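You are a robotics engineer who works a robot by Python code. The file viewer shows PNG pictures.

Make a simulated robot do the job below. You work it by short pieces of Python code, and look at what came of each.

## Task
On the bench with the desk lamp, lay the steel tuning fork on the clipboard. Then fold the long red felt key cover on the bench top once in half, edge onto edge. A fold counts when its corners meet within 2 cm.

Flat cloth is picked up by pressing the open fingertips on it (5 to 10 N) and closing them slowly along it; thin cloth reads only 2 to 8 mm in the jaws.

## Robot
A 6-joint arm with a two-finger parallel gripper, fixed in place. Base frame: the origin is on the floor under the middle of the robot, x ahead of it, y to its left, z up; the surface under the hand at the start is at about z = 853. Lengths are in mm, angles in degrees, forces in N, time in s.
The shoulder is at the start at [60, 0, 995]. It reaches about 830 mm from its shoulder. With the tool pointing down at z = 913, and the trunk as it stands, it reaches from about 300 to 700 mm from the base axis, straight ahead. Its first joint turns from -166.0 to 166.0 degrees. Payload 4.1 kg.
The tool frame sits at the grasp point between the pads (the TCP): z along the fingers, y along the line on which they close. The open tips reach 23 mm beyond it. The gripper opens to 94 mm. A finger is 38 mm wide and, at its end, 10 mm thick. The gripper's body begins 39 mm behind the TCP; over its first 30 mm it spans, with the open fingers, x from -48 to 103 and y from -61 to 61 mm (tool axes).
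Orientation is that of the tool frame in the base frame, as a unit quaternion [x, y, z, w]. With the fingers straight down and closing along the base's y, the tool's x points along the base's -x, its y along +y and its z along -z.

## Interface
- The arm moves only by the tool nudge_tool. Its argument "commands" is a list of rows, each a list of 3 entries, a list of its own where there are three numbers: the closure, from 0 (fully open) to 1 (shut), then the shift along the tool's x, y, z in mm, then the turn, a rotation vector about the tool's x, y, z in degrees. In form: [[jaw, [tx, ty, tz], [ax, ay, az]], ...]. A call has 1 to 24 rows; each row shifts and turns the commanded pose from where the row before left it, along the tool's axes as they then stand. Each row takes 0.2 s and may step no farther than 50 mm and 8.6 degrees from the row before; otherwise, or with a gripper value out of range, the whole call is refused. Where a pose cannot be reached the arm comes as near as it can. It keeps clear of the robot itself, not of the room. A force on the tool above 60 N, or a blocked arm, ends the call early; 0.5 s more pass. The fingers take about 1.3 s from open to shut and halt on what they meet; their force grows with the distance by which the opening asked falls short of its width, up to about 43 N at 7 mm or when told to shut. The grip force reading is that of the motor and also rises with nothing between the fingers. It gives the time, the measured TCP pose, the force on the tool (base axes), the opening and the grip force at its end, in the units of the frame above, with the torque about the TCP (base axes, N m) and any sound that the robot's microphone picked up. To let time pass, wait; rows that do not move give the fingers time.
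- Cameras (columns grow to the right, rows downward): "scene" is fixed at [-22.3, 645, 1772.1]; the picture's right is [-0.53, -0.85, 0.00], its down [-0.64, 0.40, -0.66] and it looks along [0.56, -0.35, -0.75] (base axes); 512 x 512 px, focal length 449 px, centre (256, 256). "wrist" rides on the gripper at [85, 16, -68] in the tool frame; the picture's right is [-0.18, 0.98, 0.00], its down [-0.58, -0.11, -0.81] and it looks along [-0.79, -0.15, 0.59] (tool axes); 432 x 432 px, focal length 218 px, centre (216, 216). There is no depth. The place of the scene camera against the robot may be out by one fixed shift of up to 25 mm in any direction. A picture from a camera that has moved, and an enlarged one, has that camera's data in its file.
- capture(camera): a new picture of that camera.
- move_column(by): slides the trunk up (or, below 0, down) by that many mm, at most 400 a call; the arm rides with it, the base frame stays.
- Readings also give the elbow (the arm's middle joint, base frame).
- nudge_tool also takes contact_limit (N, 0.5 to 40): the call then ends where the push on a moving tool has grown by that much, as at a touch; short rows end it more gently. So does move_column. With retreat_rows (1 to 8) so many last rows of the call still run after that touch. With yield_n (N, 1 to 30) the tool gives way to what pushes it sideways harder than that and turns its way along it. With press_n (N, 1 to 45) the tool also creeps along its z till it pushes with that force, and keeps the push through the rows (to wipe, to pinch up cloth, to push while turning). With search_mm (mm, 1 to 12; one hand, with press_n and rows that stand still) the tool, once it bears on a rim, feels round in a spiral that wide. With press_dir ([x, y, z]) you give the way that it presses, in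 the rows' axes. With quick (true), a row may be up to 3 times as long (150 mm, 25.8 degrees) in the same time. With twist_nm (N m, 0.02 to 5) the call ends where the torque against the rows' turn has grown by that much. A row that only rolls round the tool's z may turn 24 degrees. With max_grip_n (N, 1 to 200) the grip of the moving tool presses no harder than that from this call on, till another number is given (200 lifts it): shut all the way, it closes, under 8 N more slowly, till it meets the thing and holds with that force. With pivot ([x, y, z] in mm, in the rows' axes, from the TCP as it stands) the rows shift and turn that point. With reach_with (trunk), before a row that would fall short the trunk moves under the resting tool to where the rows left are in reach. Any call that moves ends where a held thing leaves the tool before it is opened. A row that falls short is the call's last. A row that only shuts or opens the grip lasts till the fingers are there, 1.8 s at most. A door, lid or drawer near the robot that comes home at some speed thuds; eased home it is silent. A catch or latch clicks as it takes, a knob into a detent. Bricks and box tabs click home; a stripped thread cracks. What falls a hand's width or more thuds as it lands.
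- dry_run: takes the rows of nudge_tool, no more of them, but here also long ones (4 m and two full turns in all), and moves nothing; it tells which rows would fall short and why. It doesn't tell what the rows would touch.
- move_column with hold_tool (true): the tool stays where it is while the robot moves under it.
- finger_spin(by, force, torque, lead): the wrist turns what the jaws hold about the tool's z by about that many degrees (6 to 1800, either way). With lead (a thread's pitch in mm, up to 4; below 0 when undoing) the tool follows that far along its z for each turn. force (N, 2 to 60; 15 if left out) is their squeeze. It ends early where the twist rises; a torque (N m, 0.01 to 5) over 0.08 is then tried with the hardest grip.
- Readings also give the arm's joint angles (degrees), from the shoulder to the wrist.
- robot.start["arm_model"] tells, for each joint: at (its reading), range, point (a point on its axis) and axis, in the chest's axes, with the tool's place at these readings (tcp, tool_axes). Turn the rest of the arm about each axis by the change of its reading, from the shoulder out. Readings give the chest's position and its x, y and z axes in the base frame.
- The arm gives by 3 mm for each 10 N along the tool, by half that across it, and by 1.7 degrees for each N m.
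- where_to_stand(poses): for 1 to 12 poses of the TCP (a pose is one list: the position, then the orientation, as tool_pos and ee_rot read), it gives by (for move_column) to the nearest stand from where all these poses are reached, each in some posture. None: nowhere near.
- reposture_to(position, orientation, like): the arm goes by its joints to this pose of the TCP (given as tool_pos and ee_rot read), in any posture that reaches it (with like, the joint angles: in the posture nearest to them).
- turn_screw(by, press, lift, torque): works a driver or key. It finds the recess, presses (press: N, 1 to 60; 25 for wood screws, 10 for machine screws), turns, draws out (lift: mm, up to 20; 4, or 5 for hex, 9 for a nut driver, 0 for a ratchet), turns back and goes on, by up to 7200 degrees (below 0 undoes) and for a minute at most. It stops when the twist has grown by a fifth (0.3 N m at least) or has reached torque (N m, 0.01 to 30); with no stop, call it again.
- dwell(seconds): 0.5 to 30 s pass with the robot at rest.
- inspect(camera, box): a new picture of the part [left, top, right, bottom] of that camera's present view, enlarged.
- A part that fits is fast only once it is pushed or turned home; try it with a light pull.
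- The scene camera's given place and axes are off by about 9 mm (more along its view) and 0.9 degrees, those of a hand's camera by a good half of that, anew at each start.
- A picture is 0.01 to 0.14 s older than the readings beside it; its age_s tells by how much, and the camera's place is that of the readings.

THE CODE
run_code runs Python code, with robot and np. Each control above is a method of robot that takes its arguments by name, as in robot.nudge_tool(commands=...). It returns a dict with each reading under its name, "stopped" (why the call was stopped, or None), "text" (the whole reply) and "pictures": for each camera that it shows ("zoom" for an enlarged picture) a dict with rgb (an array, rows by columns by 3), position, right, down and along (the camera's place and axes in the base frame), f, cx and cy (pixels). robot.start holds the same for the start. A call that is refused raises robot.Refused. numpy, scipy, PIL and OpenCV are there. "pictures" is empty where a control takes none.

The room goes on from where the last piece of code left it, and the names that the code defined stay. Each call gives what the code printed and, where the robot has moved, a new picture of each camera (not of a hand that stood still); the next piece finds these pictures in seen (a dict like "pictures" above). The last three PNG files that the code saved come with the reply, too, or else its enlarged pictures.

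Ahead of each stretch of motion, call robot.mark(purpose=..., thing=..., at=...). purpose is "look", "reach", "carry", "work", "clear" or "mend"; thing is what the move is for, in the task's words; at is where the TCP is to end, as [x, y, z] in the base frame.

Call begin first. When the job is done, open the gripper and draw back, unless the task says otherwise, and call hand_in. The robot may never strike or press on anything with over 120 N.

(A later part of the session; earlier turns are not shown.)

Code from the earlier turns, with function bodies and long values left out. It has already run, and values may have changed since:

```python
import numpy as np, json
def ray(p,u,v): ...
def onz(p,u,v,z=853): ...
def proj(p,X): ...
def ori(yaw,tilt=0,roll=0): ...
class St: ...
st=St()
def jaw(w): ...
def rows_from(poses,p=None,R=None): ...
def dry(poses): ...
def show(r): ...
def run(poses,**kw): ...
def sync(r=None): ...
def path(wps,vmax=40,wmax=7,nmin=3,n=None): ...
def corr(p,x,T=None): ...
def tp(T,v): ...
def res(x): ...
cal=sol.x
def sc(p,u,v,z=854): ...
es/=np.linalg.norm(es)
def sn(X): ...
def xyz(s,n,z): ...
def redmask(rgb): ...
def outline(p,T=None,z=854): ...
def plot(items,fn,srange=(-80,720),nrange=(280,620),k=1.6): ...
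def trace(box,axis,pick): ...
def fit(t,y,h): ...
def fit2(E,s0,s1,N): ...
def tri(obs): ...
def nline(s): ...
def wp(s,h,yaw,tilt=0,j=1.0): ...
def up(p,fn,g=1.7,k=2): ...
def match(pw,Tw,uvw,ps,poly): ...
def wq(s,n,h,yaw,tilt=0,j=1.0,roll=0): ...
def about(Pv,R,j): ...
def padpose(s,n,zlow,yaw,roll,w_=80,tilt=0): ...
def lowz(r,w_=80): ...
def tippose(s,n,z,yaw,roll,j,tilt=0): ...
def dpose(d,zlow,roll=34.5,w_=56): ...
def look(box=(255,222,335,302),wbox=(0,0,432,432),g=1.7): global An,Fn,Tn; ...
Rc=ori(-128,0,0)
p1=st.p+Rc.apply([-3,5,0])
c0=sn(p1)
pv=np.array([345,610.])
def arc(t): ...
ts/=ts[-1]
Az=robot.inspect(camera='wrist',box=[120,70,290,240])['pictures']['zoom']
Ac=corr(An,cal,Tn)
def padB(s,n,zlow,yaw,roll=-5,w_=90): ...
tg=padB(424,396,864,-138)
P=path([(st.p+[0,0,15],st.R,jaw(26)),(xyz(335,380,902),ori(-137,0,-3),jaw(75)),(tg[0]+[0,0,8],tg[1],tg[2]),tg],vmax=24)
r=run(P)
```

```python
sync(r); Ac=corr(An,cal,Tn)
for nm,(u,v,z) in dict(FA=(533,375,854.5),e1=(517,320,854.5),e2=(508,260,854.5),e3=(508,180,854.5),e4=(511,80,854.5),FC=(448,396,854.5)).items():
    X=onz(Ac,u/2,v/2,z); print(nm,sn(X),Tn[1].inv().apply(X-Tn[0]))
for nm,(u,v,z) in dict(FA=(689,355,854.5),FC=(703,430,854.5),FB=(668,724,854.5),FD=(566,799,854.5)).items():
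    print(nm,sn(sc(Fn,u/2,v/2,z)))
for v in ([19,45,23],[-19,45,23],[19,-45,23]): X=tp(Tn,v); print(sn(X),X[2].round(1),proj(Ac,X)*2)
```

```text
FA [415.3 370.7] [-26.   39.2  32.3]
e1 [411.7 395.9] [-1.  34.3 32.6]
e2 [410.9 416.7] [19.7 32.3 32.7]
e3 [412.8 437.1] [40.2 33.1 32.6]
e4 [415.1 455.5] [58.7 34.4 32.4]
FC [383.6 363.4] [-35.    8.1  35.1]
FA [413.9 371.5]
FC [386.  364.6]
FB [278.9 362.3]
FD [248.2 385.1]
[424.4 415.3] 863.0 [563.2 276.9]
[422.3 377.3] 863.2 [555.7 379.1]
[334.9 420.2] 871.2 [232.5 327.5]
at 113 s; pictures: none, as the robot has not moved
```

```python
st.R=ori(-138,0,-5)
robot.mark(purpose='mend',thing='long red felt key cover',at=[float(x) for x in padB(387,386,853,-135)[0]])
r=run([padB(422.5,392,859,-136),padB(421,389,854.5,-134.5)])
a0=padB(421,389,854.5,-134.5)
r=run([a0]*3+[padB(s_,389-(421-s_)*0.1,854.5,-134.5) for s_ in (416,408,400,392,387)],press_n=2)
look(box=(270,210,370,300),wbox=(0,0,432,432))
```

```text
{'time_s': 114.1, 'stopped': None, 'tool_pos': [602.8, 7.1, 882.5], 'ee_rot': [0.921, 0.386, -0.018, -0.044], 'wrist_force': [0.3, 0.7, 0.5], 'torque': [-0.02, -0.03, -0.01], 'grip_width': 90.2, 'gripper_force': 0.0, 'joint angles': [0.3, 44.5, 0.0, 75.5, 4.2, 64.0, 132.3], 'elbow': [305.8, 2.3, 1191.6], 'chest position': [0.1, -0.2, 997.7]}
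{'time_s': 116.2, 'stopped': None, 'tool_pos': [575.6, 30.3, 881.3], 'ee_rot': [0.922, 0.385, -0.017, -0.041], 'wrist_force': [-0.2, -0.7, -0.8], 'torque': [0.01, -0.01, 0.04], 'grip_width': 90.2, 'gripper_force': 0.3, 'joint angles': [-2.1, 39.8, 0.0, 84.0, 4.3, 59.8, 134.5], 'elbow': [287.3, 7.0, 1212.1], 'chest position': [0.1, -0.3, 997.7]}
tcp [343.9 385.3] 881.3
at 116 s; pictures: scene, wrist, u1.png, u2.png
```

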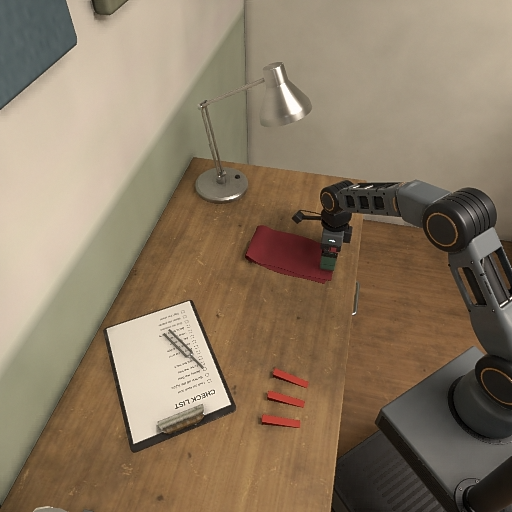

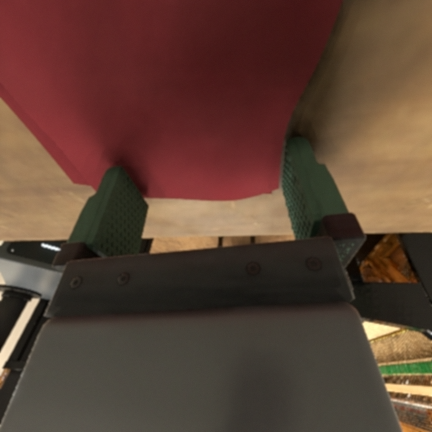

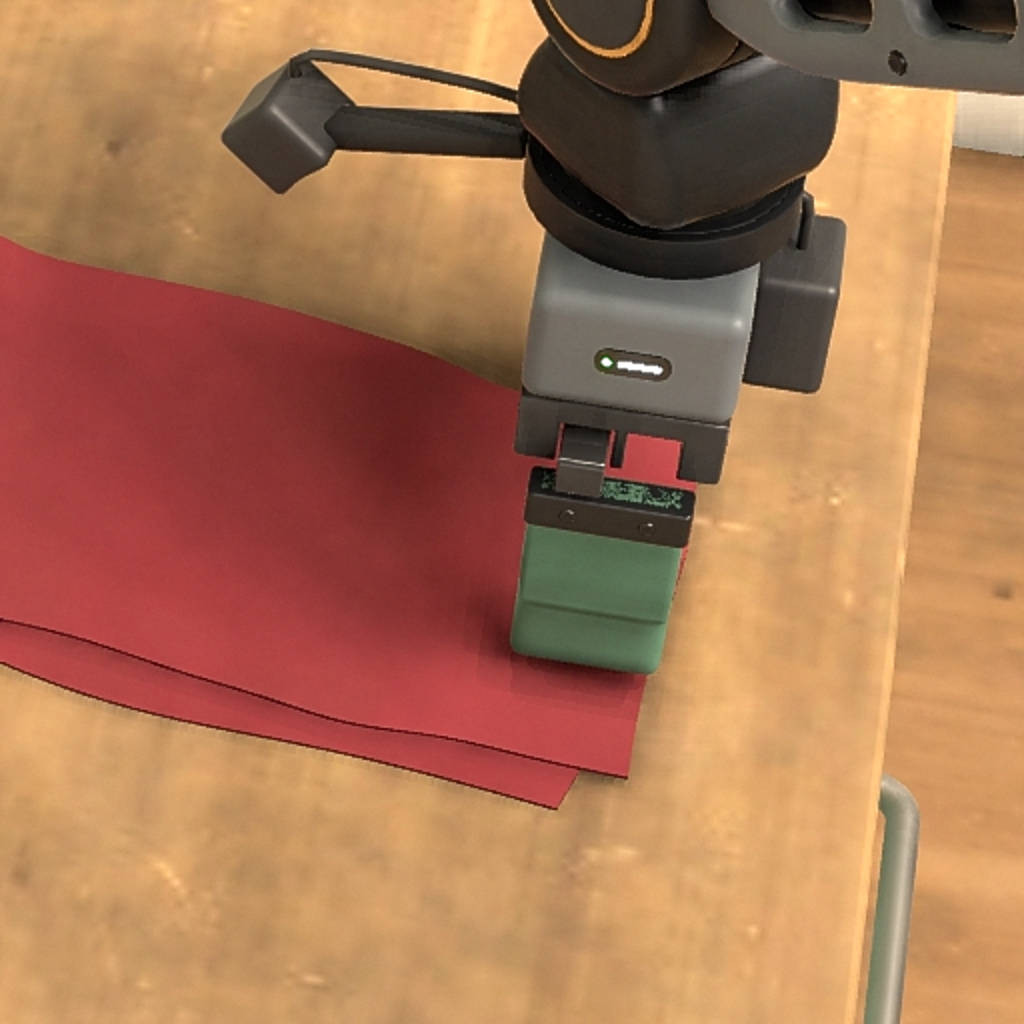

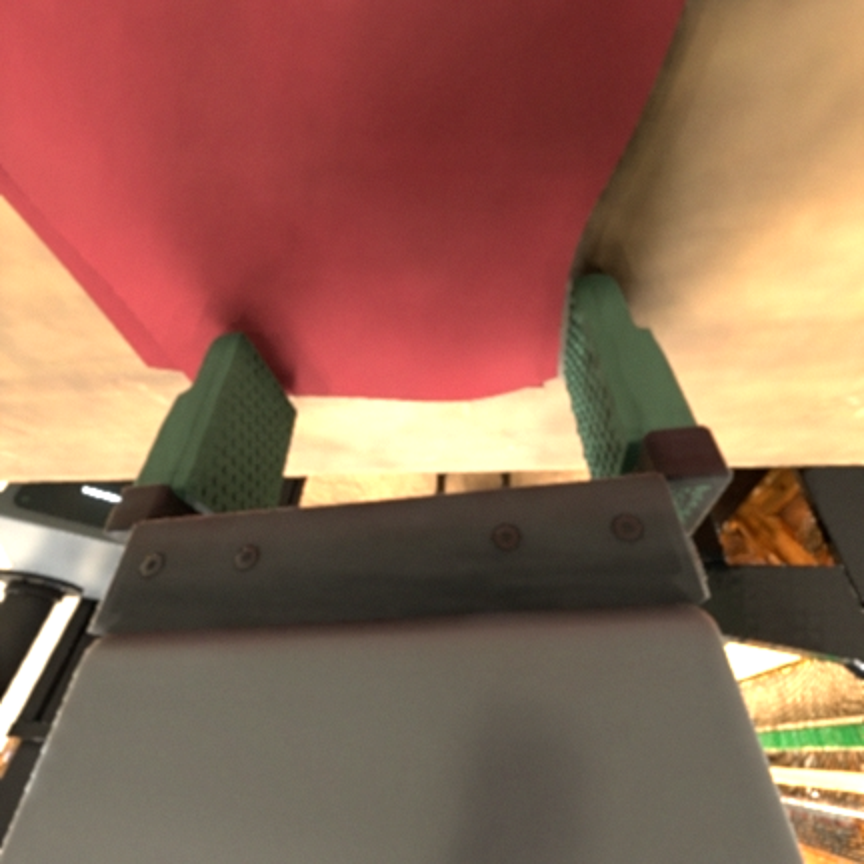

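```python
sync(r); Ac=corr(An,cal,Tn)
Az=robot.inspect(camera='wrist',box=[220,120,320,220])['pictures']['zoom'];up(Az,'u2.png',1.9)
Fz=robot.inspect(camera='scene',box=[235,205,355,305])['pictures']['zoom'];up(Fz,'u1.png',1.5)
for nm,(u,v,z) in dict(FA=(558,377,856),FC=(543,386,854.5),FD=(147,366,854.5)).items():
    X=onz(Ac,u/2,v/2,z); print(nm,sn(X),Tn[1].inv().apply(X-Tn[0]))
for nm,(u,v,z) in dict(FB=(628,779,854.5),FD=(557,809,854.5)).items():
    print(nm,sn(sc(Fn,u/2,v/2,z)))
for v in ([19,45,23],[-19,45,23],[19,-45,23]): X=tp(Tn,v); print(sn(X),X[2].round(1))
```

```text
FA [386.9 371. ] [-14.5  45.   21.4]
FC [382.6 365.4] [-20.1  40.9  23.3]
FD [250.7 386.7] [  1.7 -90.5  35. ]
FB [258.3 370.3]
FD [244.4 386.9]
[386.6 404.5] 854.4
[386.8 366.5] 854.4
[297.  404.2] 862.4
at 116 s; pictures: u2.png, u1.png
```

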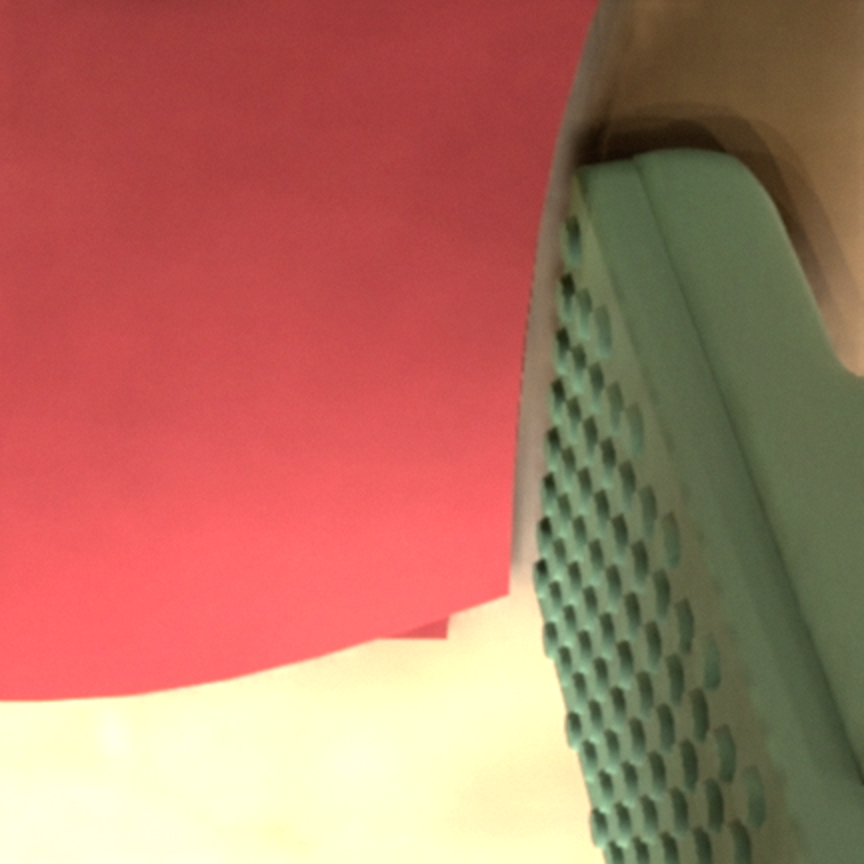

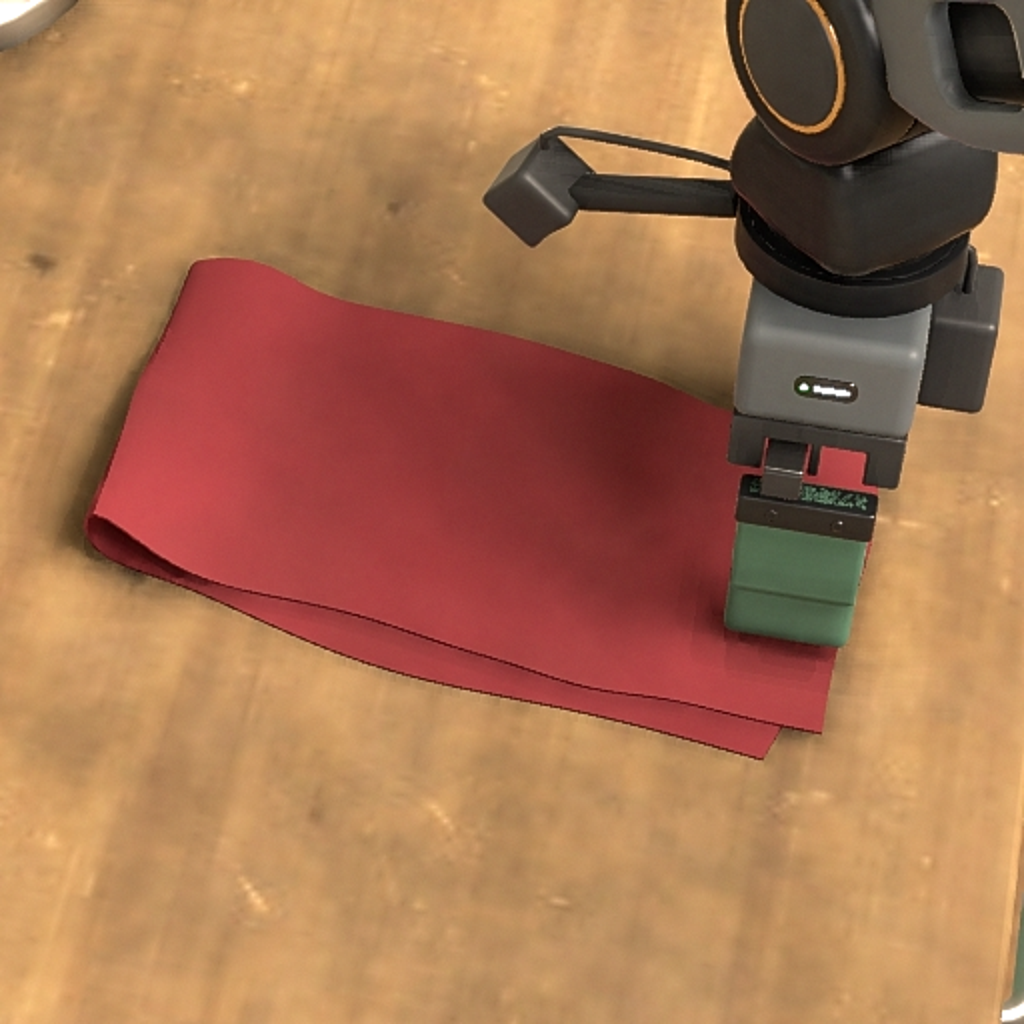

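```python
st.R=ori(-134.5,0,-5)
tg=padpose(256,362,862,-48,5,w_=86)
robot.mark(purpose='mend',thing='long red felt key cover',at=[float(x) for x in padpose(246,381,853,-48,5,w_=86)[0]])
P=path([(st.p+np.r_[3*es,14],ori(-132,0,-4),jaw(90)),(xyz(300,395,903),ori(-92,0,0),jaw(88)),(tg[0]+[0,0,7],ori(-51,0,5),tg[2]),tg],vmax=24,wmax=7.5)
for p_,R_,j_ in P:
    w_=94.3*(1-j_); print(sn(p_),min((p_+R_.apply([a_,b_*(w_/2+10),23]))[2] for a_ in (-19,19) for b_ in (-1,1)).round(1),end=' | ')
print(len(P),dry(P))
r=run(P)
look(box=(270,210,370,300),wbox=(0,0,432,432))
```

```text
[346.1 385.3] 864.0 | [346.2 385.5] 870.5 | [340.8 386.6] 873.9 | [331.7 388.5] 876.3 | [320.8 390.8] 878.0 | [309.6 393.1] 879.2 | [300.2 395. ] 880.0 | [291.4 396.6] 879.0 | [281.7 398.5] 877.6 | [272.2 400.2] 875.8 | [264.4 401.7] 873.5 | [259.3 402.6] 871.0 | [258.2 402.8] 868.6 | [258.2 402.8] 862.0 | 14 every row is in reach
{'time_s': 119.7, 'stopped': None, 'tool_pos': [526.3, 103.0, 889.3], 'ee_rot': [0.408, 0.912, 0.04, 0.016], 'wrist_force': [1.1, -0.4, 0.6], 'torque': [0.01, -0.04, 0.02], 'grip_width': 86.3, 'gripper_force': 0.1, 'joint angles': [-11.4, 29.0, 0.0, 100.7, 3.8, 46.1, 57.0], 'elbow': [239.6, 34.1, 1249.4], 'chest position': [0.2, -0.2, 997.7]}
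tcp [257.7 402.1] 889.3
at 120 s; pictures: scene, wrist, u1.png, u2.png
```

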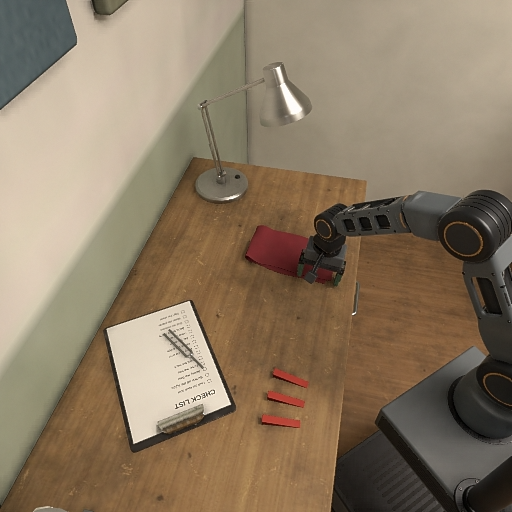

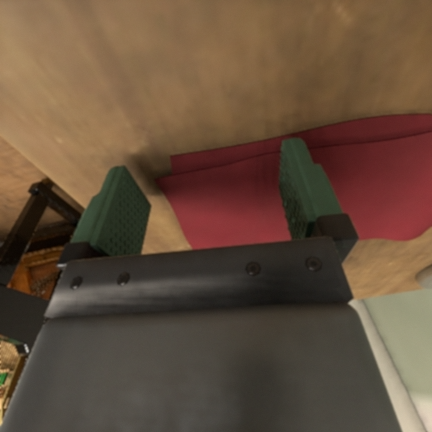

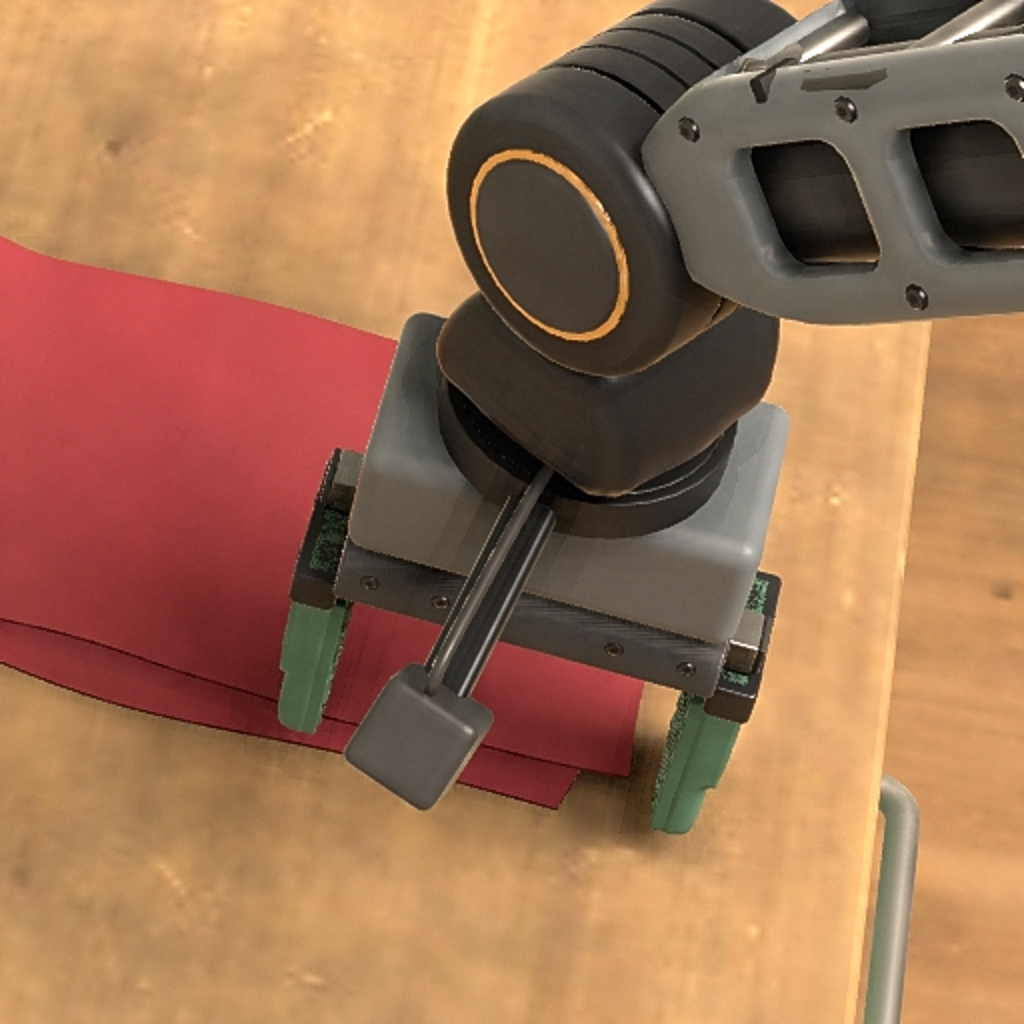

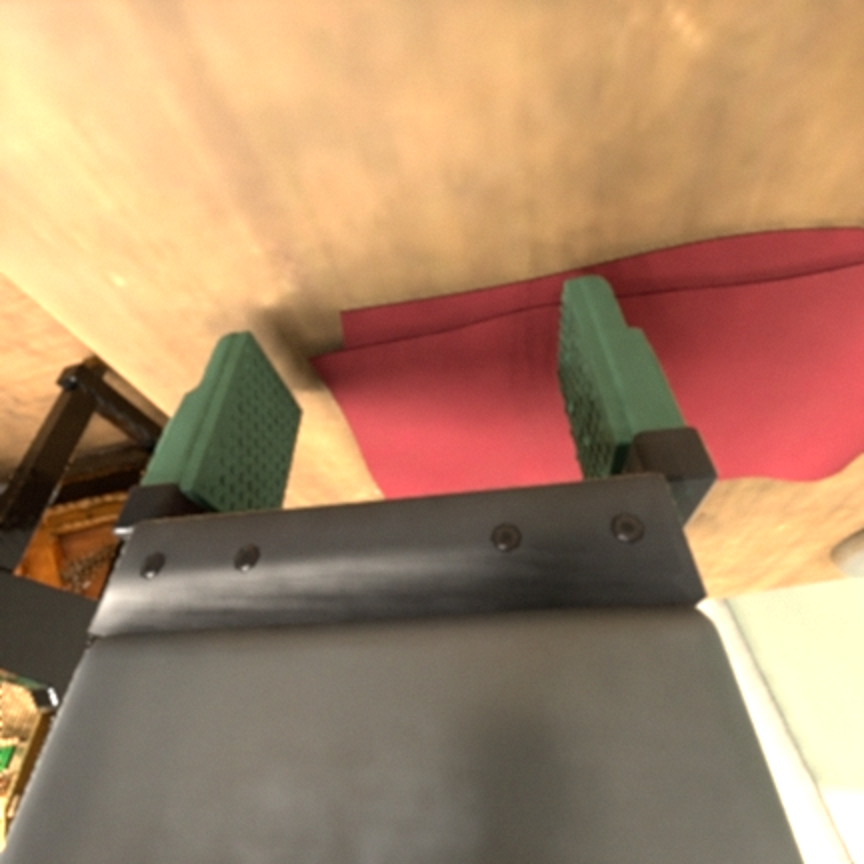

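```python
sync(r); Ac=corr(An,cal,Tn)
for nm,(u,v,z) in dict(FB=(310,359,854.5),FD=(341,312,854.5),cross=(344,348,855),e1=(338,402,855),e2=(360,450,855),e3=(384,497,855)).items():
    X=onz(Ac,u/2,v/2,z); print(nm,sn(X),Tn[1].inv().apply(X-Tn[0]))
for v in ([19,-43,23],[-19,-43,23],[19,43,23]): X=tp(Tn,v); print(sn(X),X[2].round(1),proj(Ac,X)*2)
print(sn(sc(Fn,629/2,777/2)),sn(sc(Fn,558/2,809/2)))
```

```text
FB [261.9 370.3] [ -6.2 -34.3  31.9]
FD [247.3 387.5] [  9.4 -18.1  33.4]
cross [260.5 383. ] [ -4.1 -21.7  32.5]
e1 [284.5 370.7] [-28.8 -32.6  31.5]
e2 [316.7 367.1] [-61.  -34.3  31.3]
e3 [360.2 363.4] [-104.7  -35.4   31. ]
[236.3 362.4] 862.8 [239.7 321.6]
[274.2 360.2] 862.6 [297.1 406.6]
[241.2 447.9] 870.1 [554.2 272.6]
[259.4 370.1] [244.9 386.6]
at 120 s; pictures: none, as the robot has not moved
```

```python
st.R=ori(-48,0,5)
robot.mark(purpose='mend',thing='long red felt key cover',at=[float(x) for x in padpose(245.5,381,853,-48,5,w_=86)[0]])
pp=lambda s_,n_,z=853.2: padpose(s_,n_,z,-48,5,w_=86)
r=run([pp(255.5,363,857),pp(255,364.5)]); print(lowz(r,86))
r=run([pp(255,364.5)]*3+[pp(254,368),pp(251.5,372),pp(248,377),pp(245.2,381)],press_n=3); print(lowz(r,86))
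look(box=(235,205,355,305),wbox=(90,110,250,270))
```

```text
{'time_s': 120.4, 'stopped': None, 'tool_pos': [528.7, 105.3, 880.9], 'ee_rot': [0.409, 0.912, 0.041, 0.016], 'wrist_force': [1.3, 0.6, 0.2], 'torque': [-0.03, 0.0, 0.01], 'grip_width': 86.1, 'gripper_force': 0.0, 'joint angles': [-11.7, 30.3, 0.0, 100.3, 3.8, 45.2, 57.2], 'elbow': [244.4, 36.7, 1247.3], 'chest position': [0.3, -0.1, 997.7]}
853.2536298081245
{'time_s': 122.2, 'stopped': None, 'tool_pos': [533.8, 122.3, 881.1], 'ee_rot': [0.407, 0.912, 0.037, 0.016], 'wrist_force': [-1.1, -3.1, 3.1], 'torque': [-0.16, 0.1, 0.09], 'grip_width': 86.4, 'gripper_force': 0.6, 'joint angles': [-13.8, 31.8, 0.0, 98.0, 3.1, 46.2, 59.8], 'elbow': [251.9, 47.7, 1240.2], 'chest position': [-0.0, -0.4, 997.7]}
853.8857295864539
tcp [249.4 421. ] 881.1
at 122 s; pictures: scene, wrist, u1.png, u2.png
```

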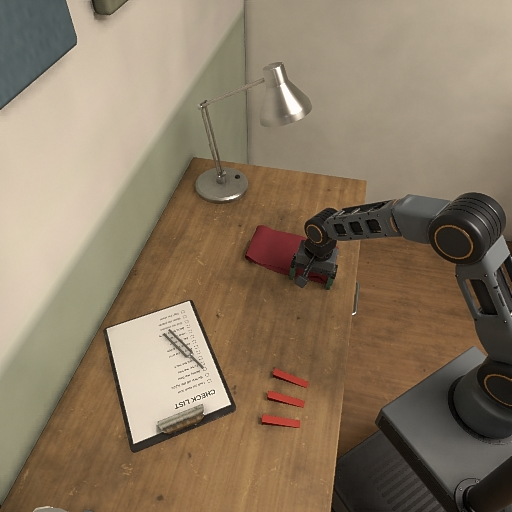

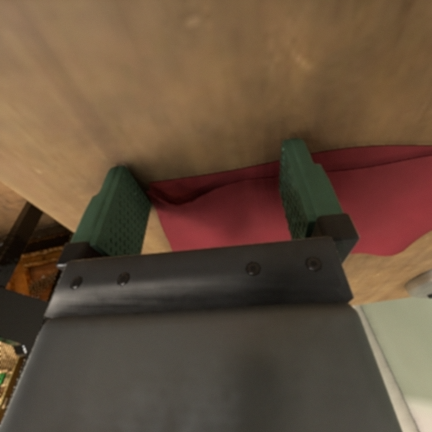

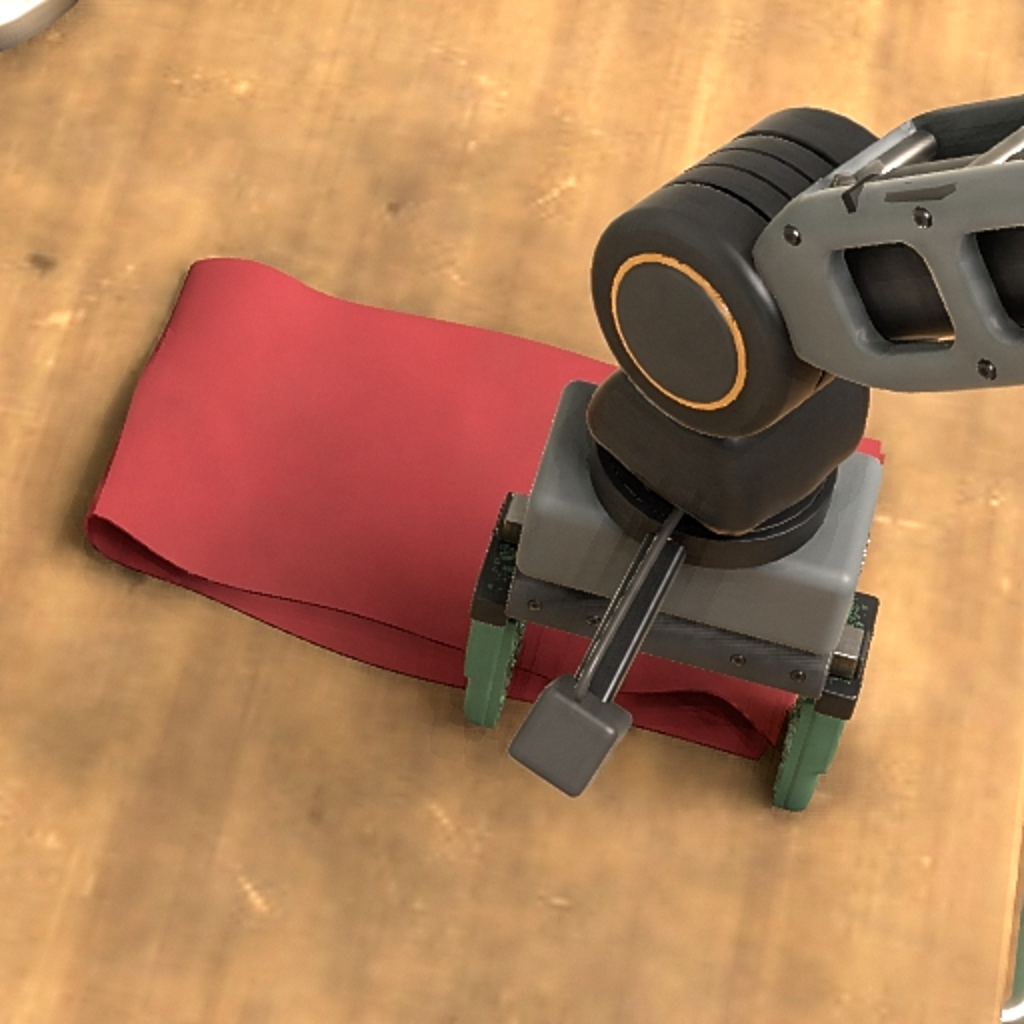

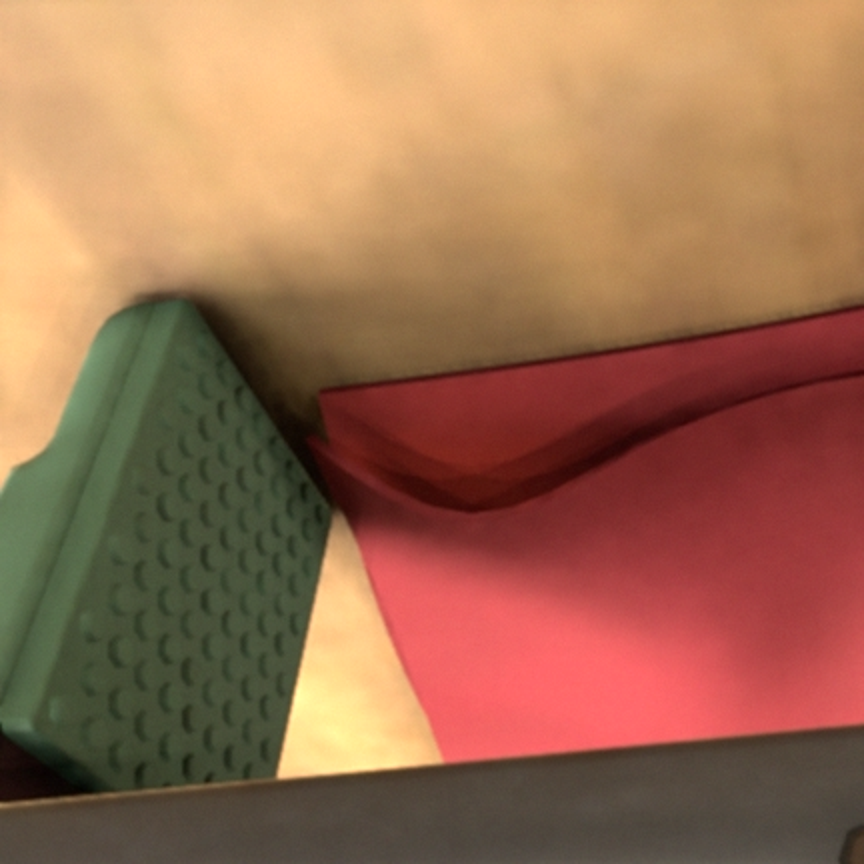

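```python
sync(r); st.R=ori(-48,0,5)
robot.mark(purpose='clear',thing='long red felt key cover',at=[float(x) for x in st.p+[0,0,26]])
r=run(path([(st.p+np.r_[-4*es,26],st.R,jaw(86))],n=4))
look(box=(235,205,355,305),wbox=(90,70,290,270))
```

```text
{'time_s': 123.3, 'stopped': None, 'tool_pos': [531.9, 127.5, 906.4], 'ee_rot': [0.408, 0.912, 0.041, 0.016], 'wrist_force': [-0.5, -0.8, -0.1], 'torque': [-0.04, -0.01, 0.02], 'grip_width': 85.9, 'gripper_force': 0.1, 'joint angles': [-14.2, 28.9, 0.0, 97.6, 3.3, 49.2, 60.2], 'elbow': [237.0, 43.4, 1251.7], 'chest position': [-0.0, -0.3, 997.7]}
tcp [244.3 423.4] 906.4
at 123 s; pictures: scene, wrist, u1.png, u2.png
```

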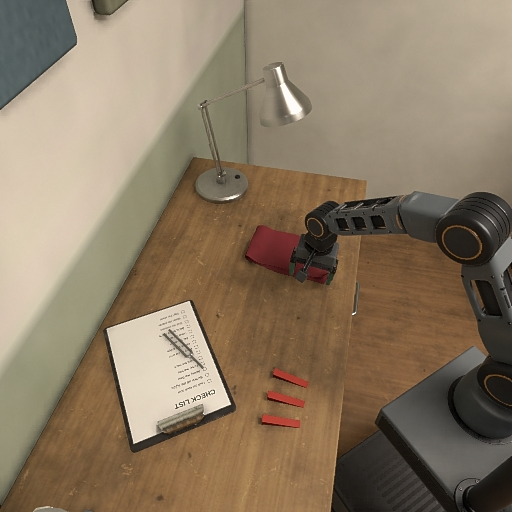

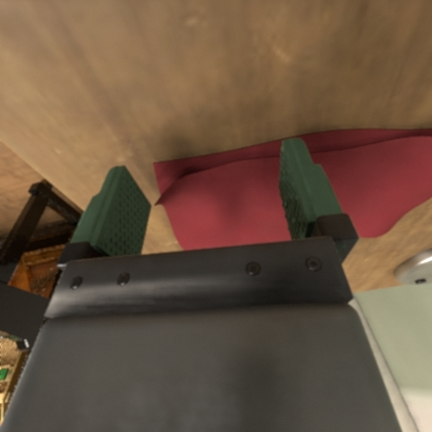

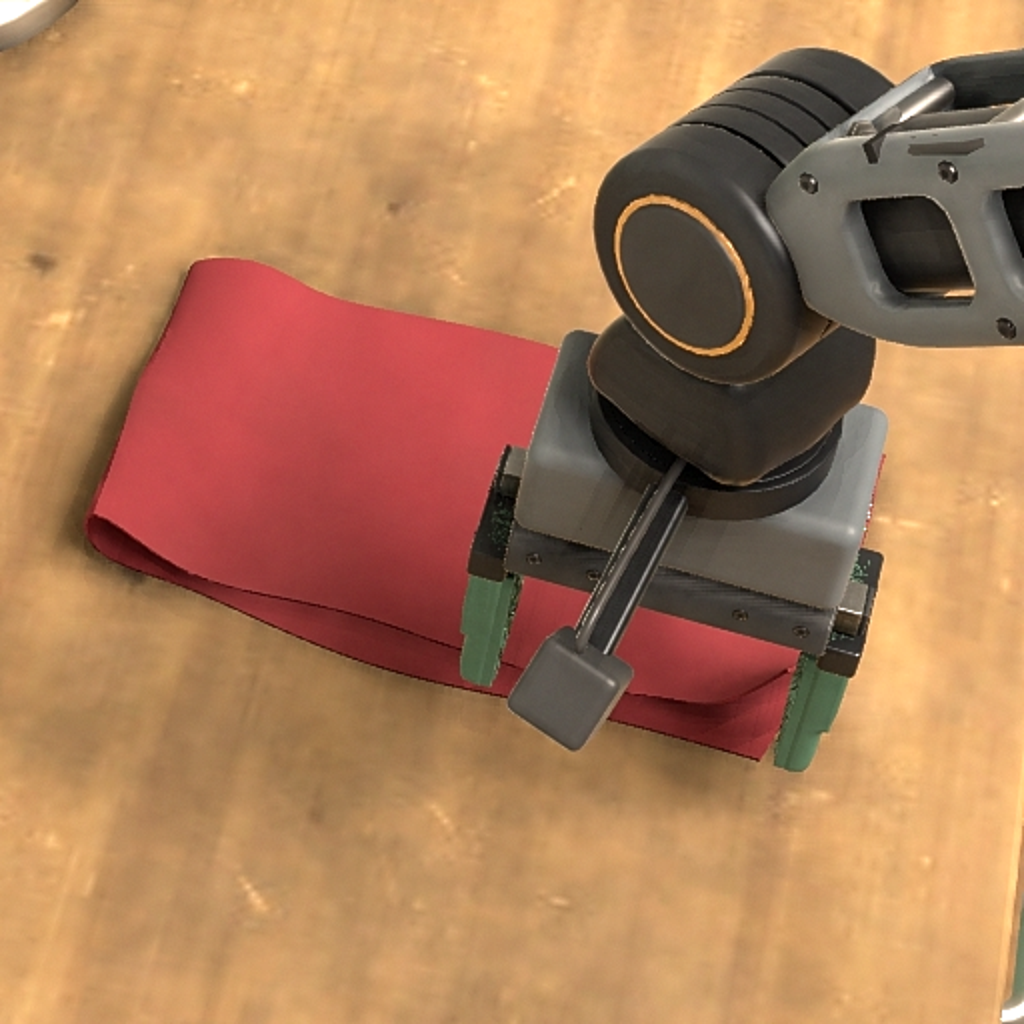

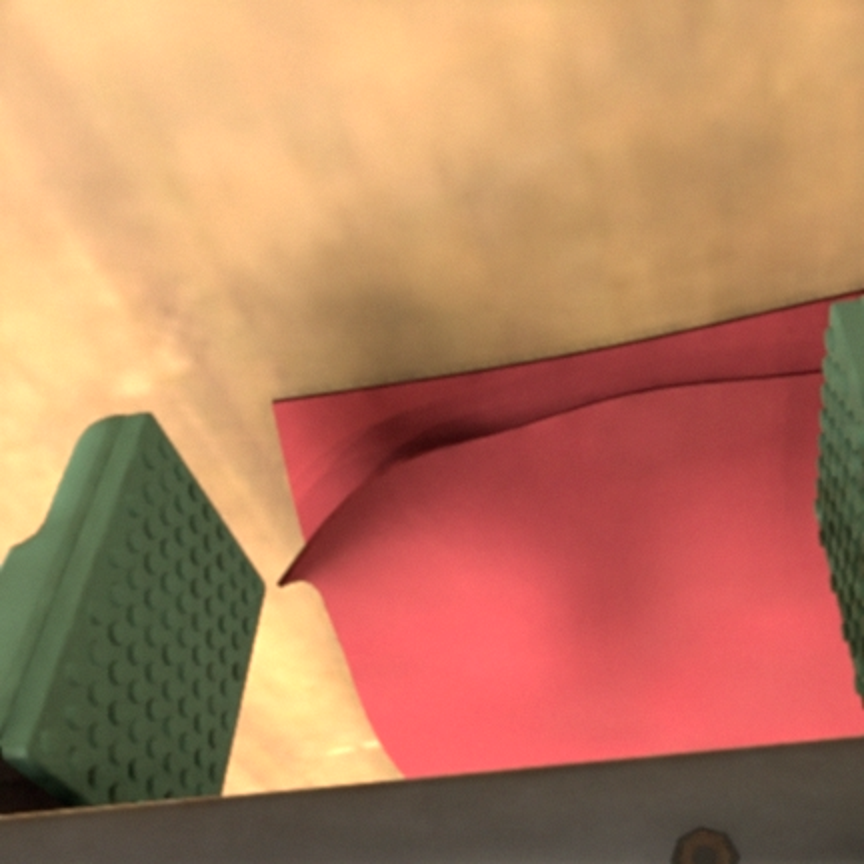

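```python
look(box=(270,210,370,300))
print(st['p'] if isinstance(st,dict) else st.p)
```

```text
tcp [244.3 423.4] 906.4
[531.  125.1 907.1]
at 123 s; pictures: u1.png, u2.png
```

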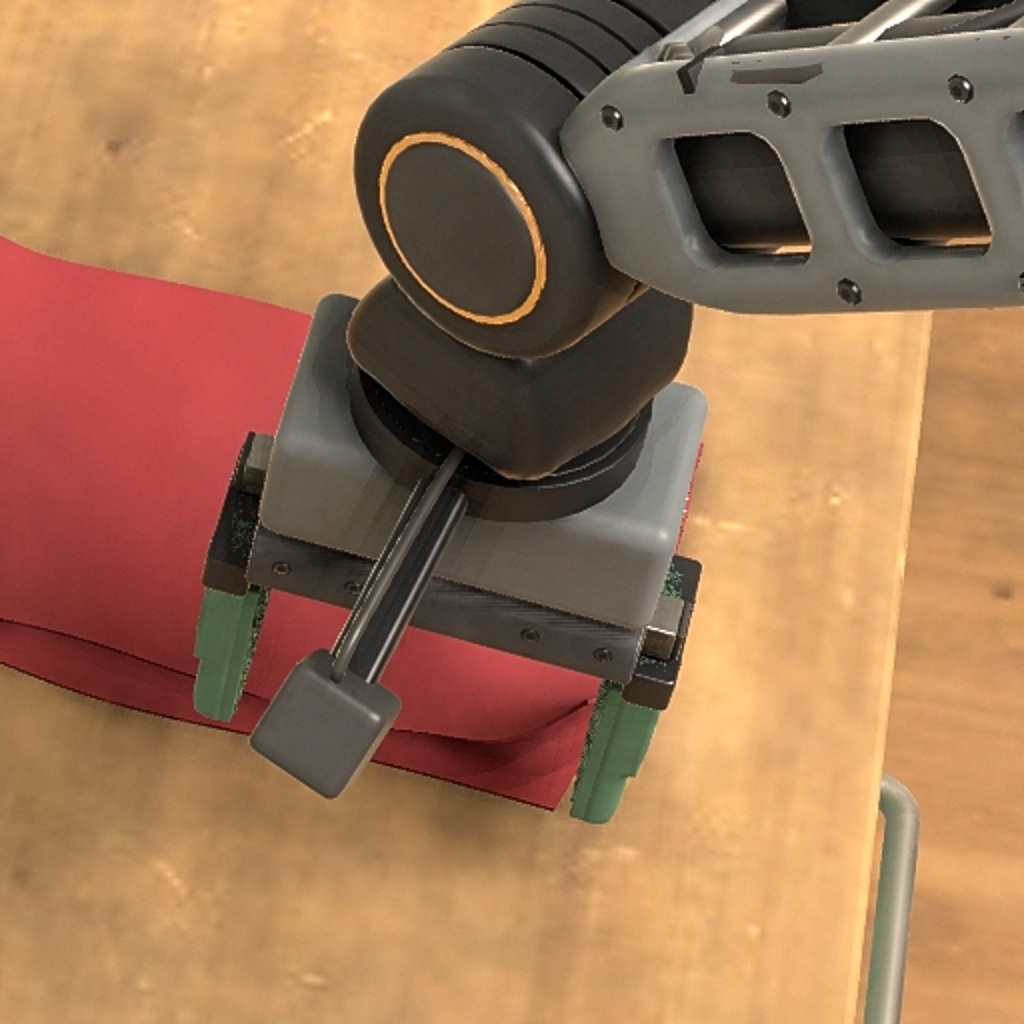

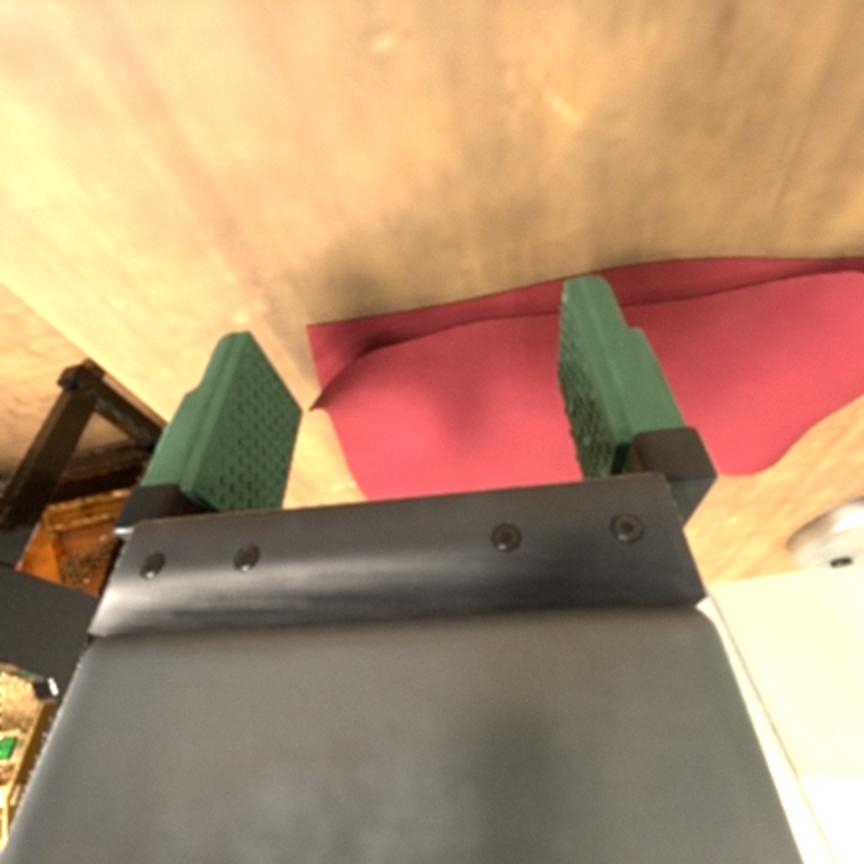

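```python
look(box=(305,260,345,300),wbox=(130,140,220,230))
```

```text
tcp [244.3 423.4] 906.4
at 123 s; pictures: u1.png, u2.png
```

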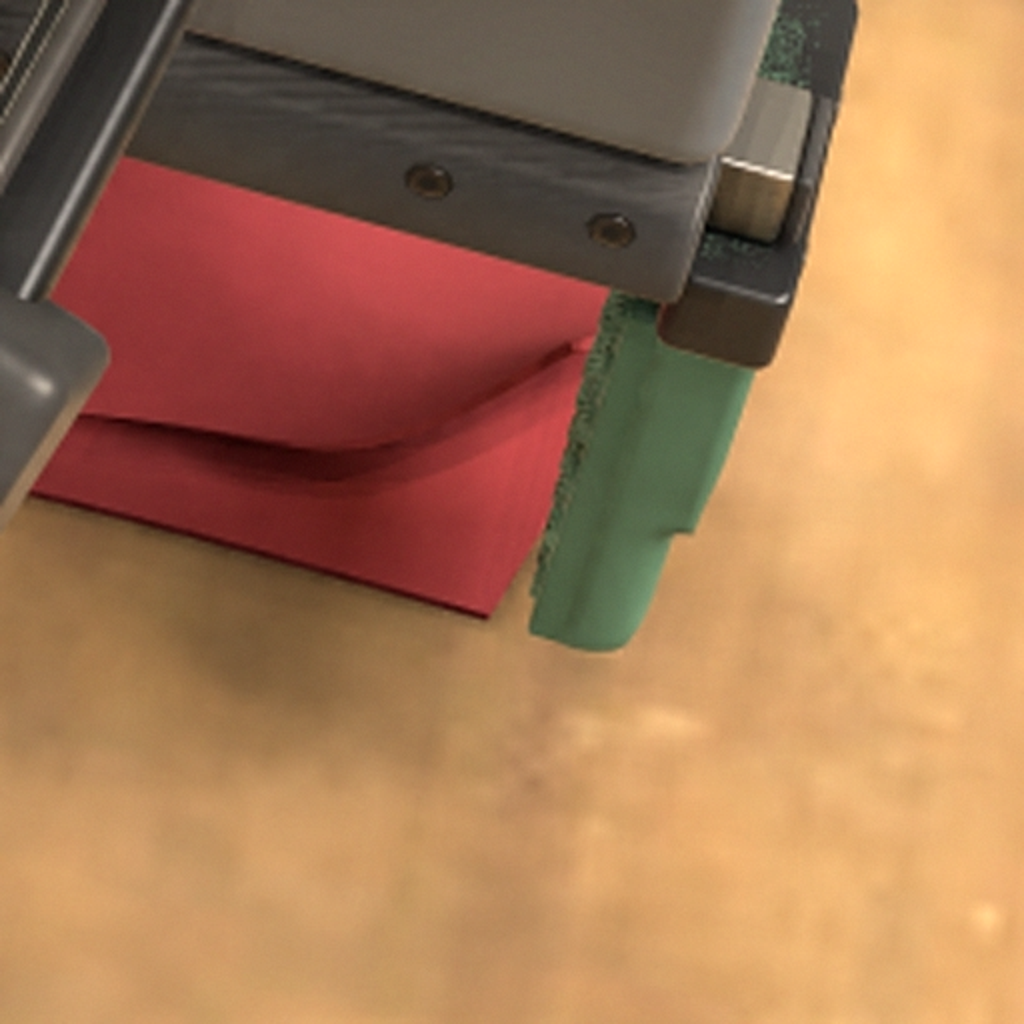

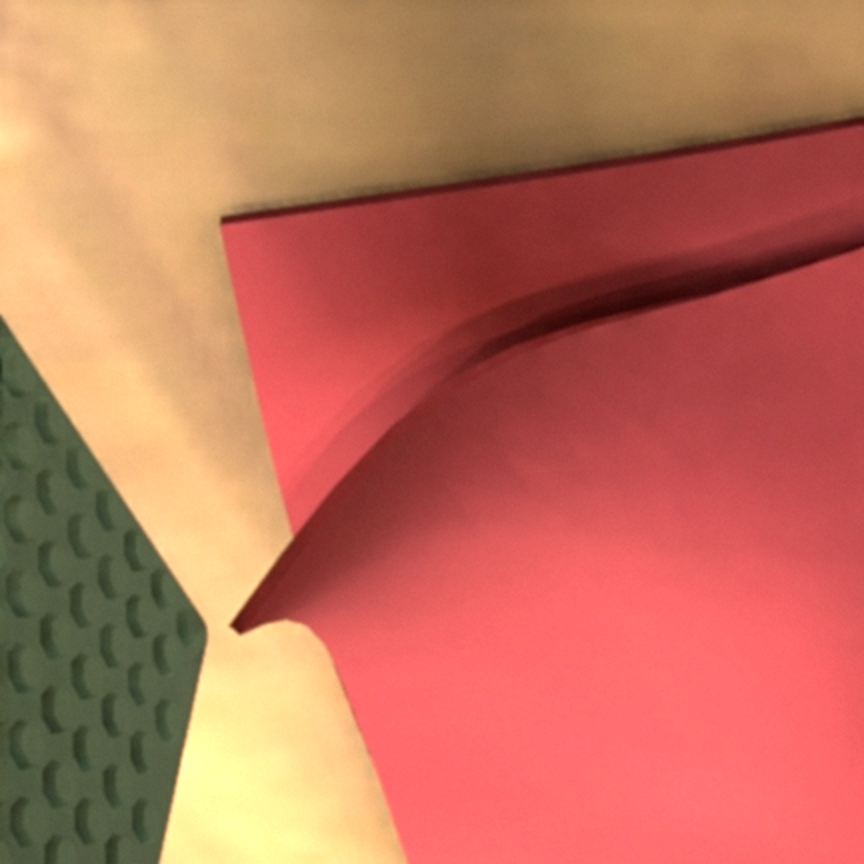

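```python
X,e=tri([(Fn,None,575/2,345/2),(An,Tn,236/2,628/2)]);print('FB',sn(X),X[2],e)
X2,e=tri([(Fn,None,488/2,614/2),(An,Tn,222/2,219/2)]);print('FD',sn(X2),X2[2],e)
print(np.linalg.norm(X-X2))
print('pad corners')
for a_ in(-19,19):
    P=Tn[0]+Tn[1].apply([a_,-43,23]);print(sn(P),P[2])
# top edge points
for (u,v) in [(864,247),(700,298),(560,335),(480,365),(400,425),(330,495)]:
    P=onz(corr(An,cal,Tn),u/2,v/2,857.5);print('topedge',sn(P))
for (u,v) in [(864,122),(222,219),(290,530)]:
    P=onz(corr(An,cal,Tn),u/2,v/2,855);print('botedge',sn(P))
for (u,v) in [(330,655),(405,860)]:
    P=onz(corr(An,cal,Tn),u/2,v/2,856);print('topend',sn(P))
```

```text
FB [262.1 383.6] 878.1375628014159 [array([ 0.1, -0.7]), array([-0.7, -1.2])]
FD [247.  387.8] 851.3087118747893 [array([ 0.3, -0. ]), array([-0.1, -0.4])]
31.10020659664655
pad corners
[260.8 381.5] 879.6313604527344
[222.9 383.7] 879.793672917427
topedge [259.4 434. ]
topedge [260.4 420.9]
topedge [260.6 409.6]
topedge [261.5 402.7]
topedge [265.6 394.4]
topedge [271.2 385.9]
botedge [250.3 436.4]
botedge [244.4 389.3]
botedge [276.4 379.8]
topend [291.8 376.6]
topend [325.2 370. ]
at 123 s; pictures: none, as the robot has not moved
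```

```python
tgt=xyz(228,396,909)
robot.mark(purpose='clear',thing='long red felt key cover',at=[float(x) for x in tgt])
P=path([(tgt,st.R,st.j)],vmax=8,n=6)
r=run(P)
look(box=(295,245,365,315),wbox=(100,110,300,310))
```

```text
{'time_s': 124.8, 'stopped': None, 'tool_pos': [500.9, 120.7, 908.1], 'ee_rot': [0.408, 0.912, 0.041, 0.017], 'wrist_force': [0.3, 0.2, -0.8], 'torque': [-0.01, -0.01, 0.03], 'grip_width': 85.9, 'gripper_force': 0.0, 'joint angles': [-14.4, 23.9, 0.0, 105.2, 3.4, 46.5, 60.2], 'elbow': [214.6, 40.3, 1264.6], 'chest position': [-0.0, -0.2, 997.7]}
tcp [227.2 396.7] 908.1
at 125 s; pictures: scene, wrist, u1.png, u2.png
```

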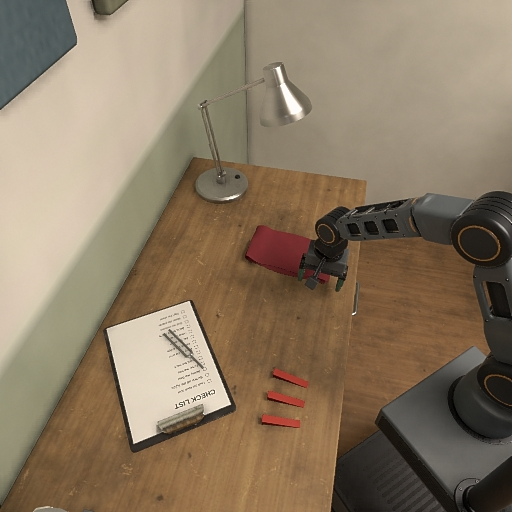

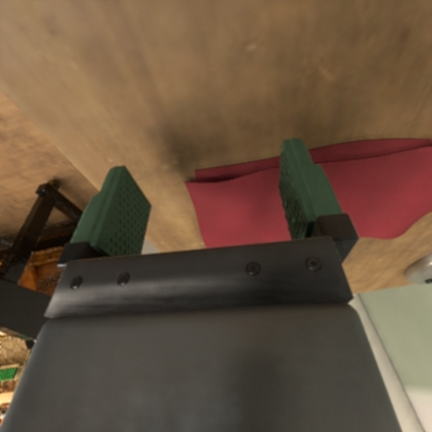

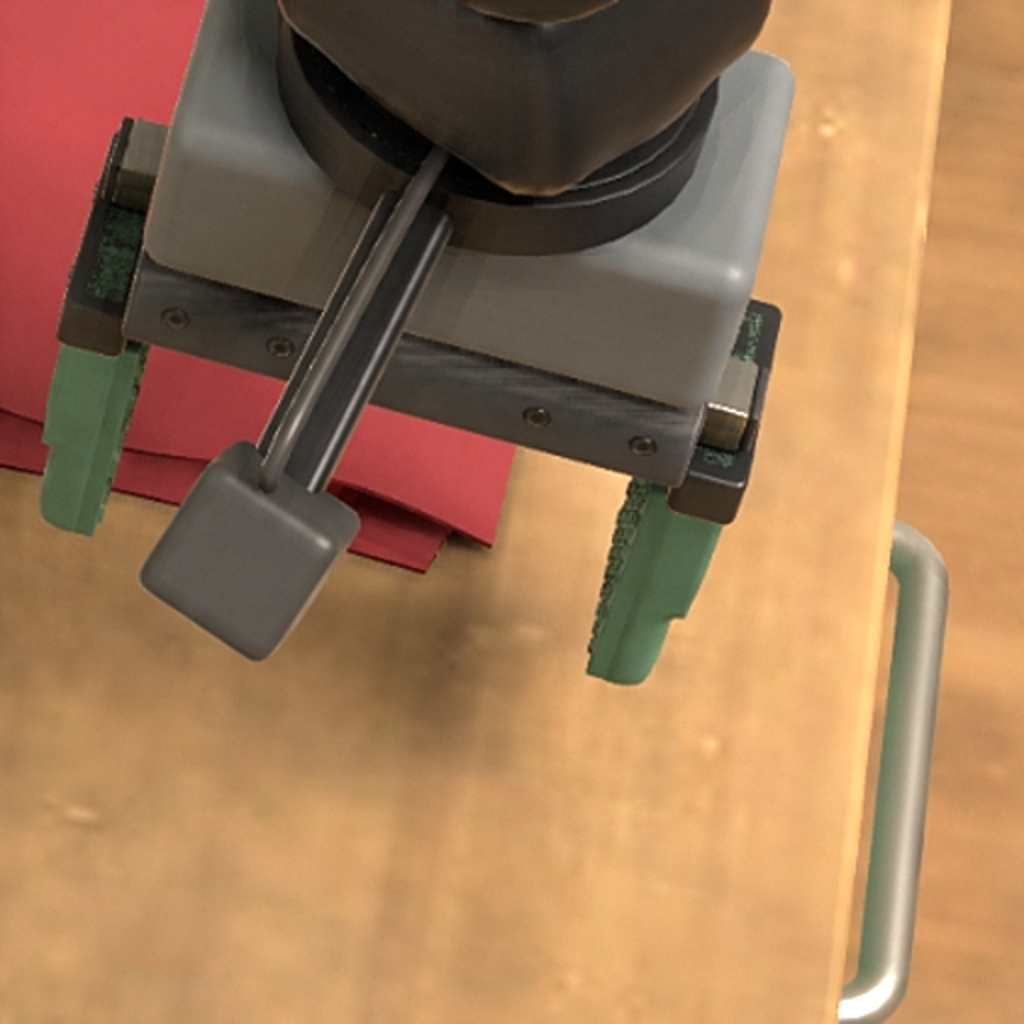

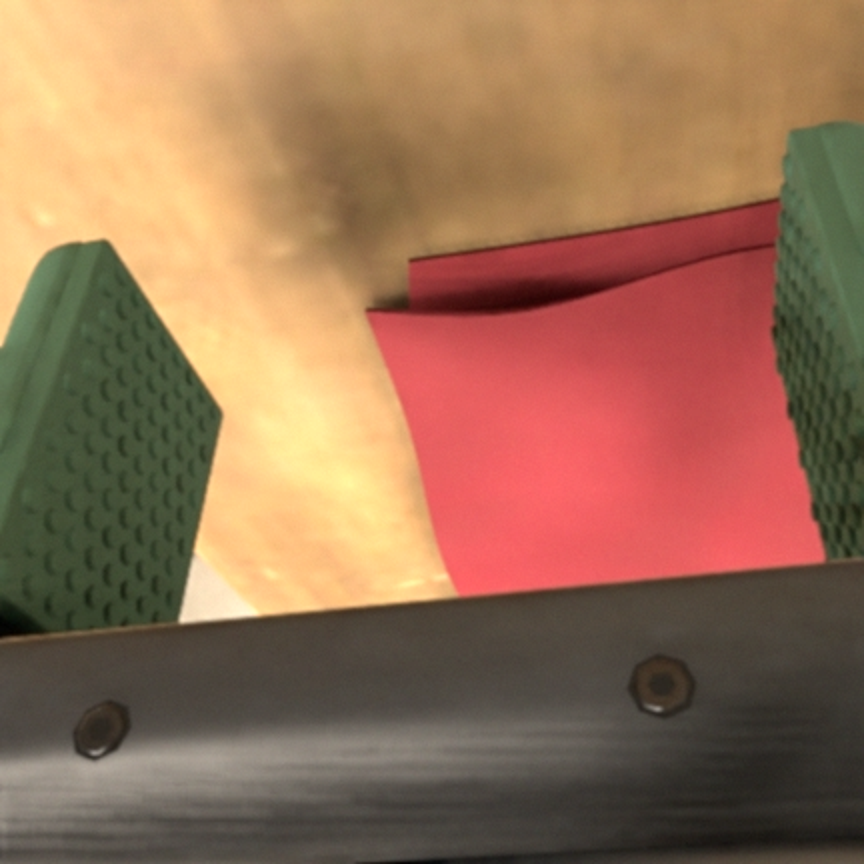

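```python
look(box=(312,262,342,292),wbox=(170,150,230,210))
```

```text
tcp [227.2 396.7] 908.1
at 125 s; pictures: u1.png, u2.png
```

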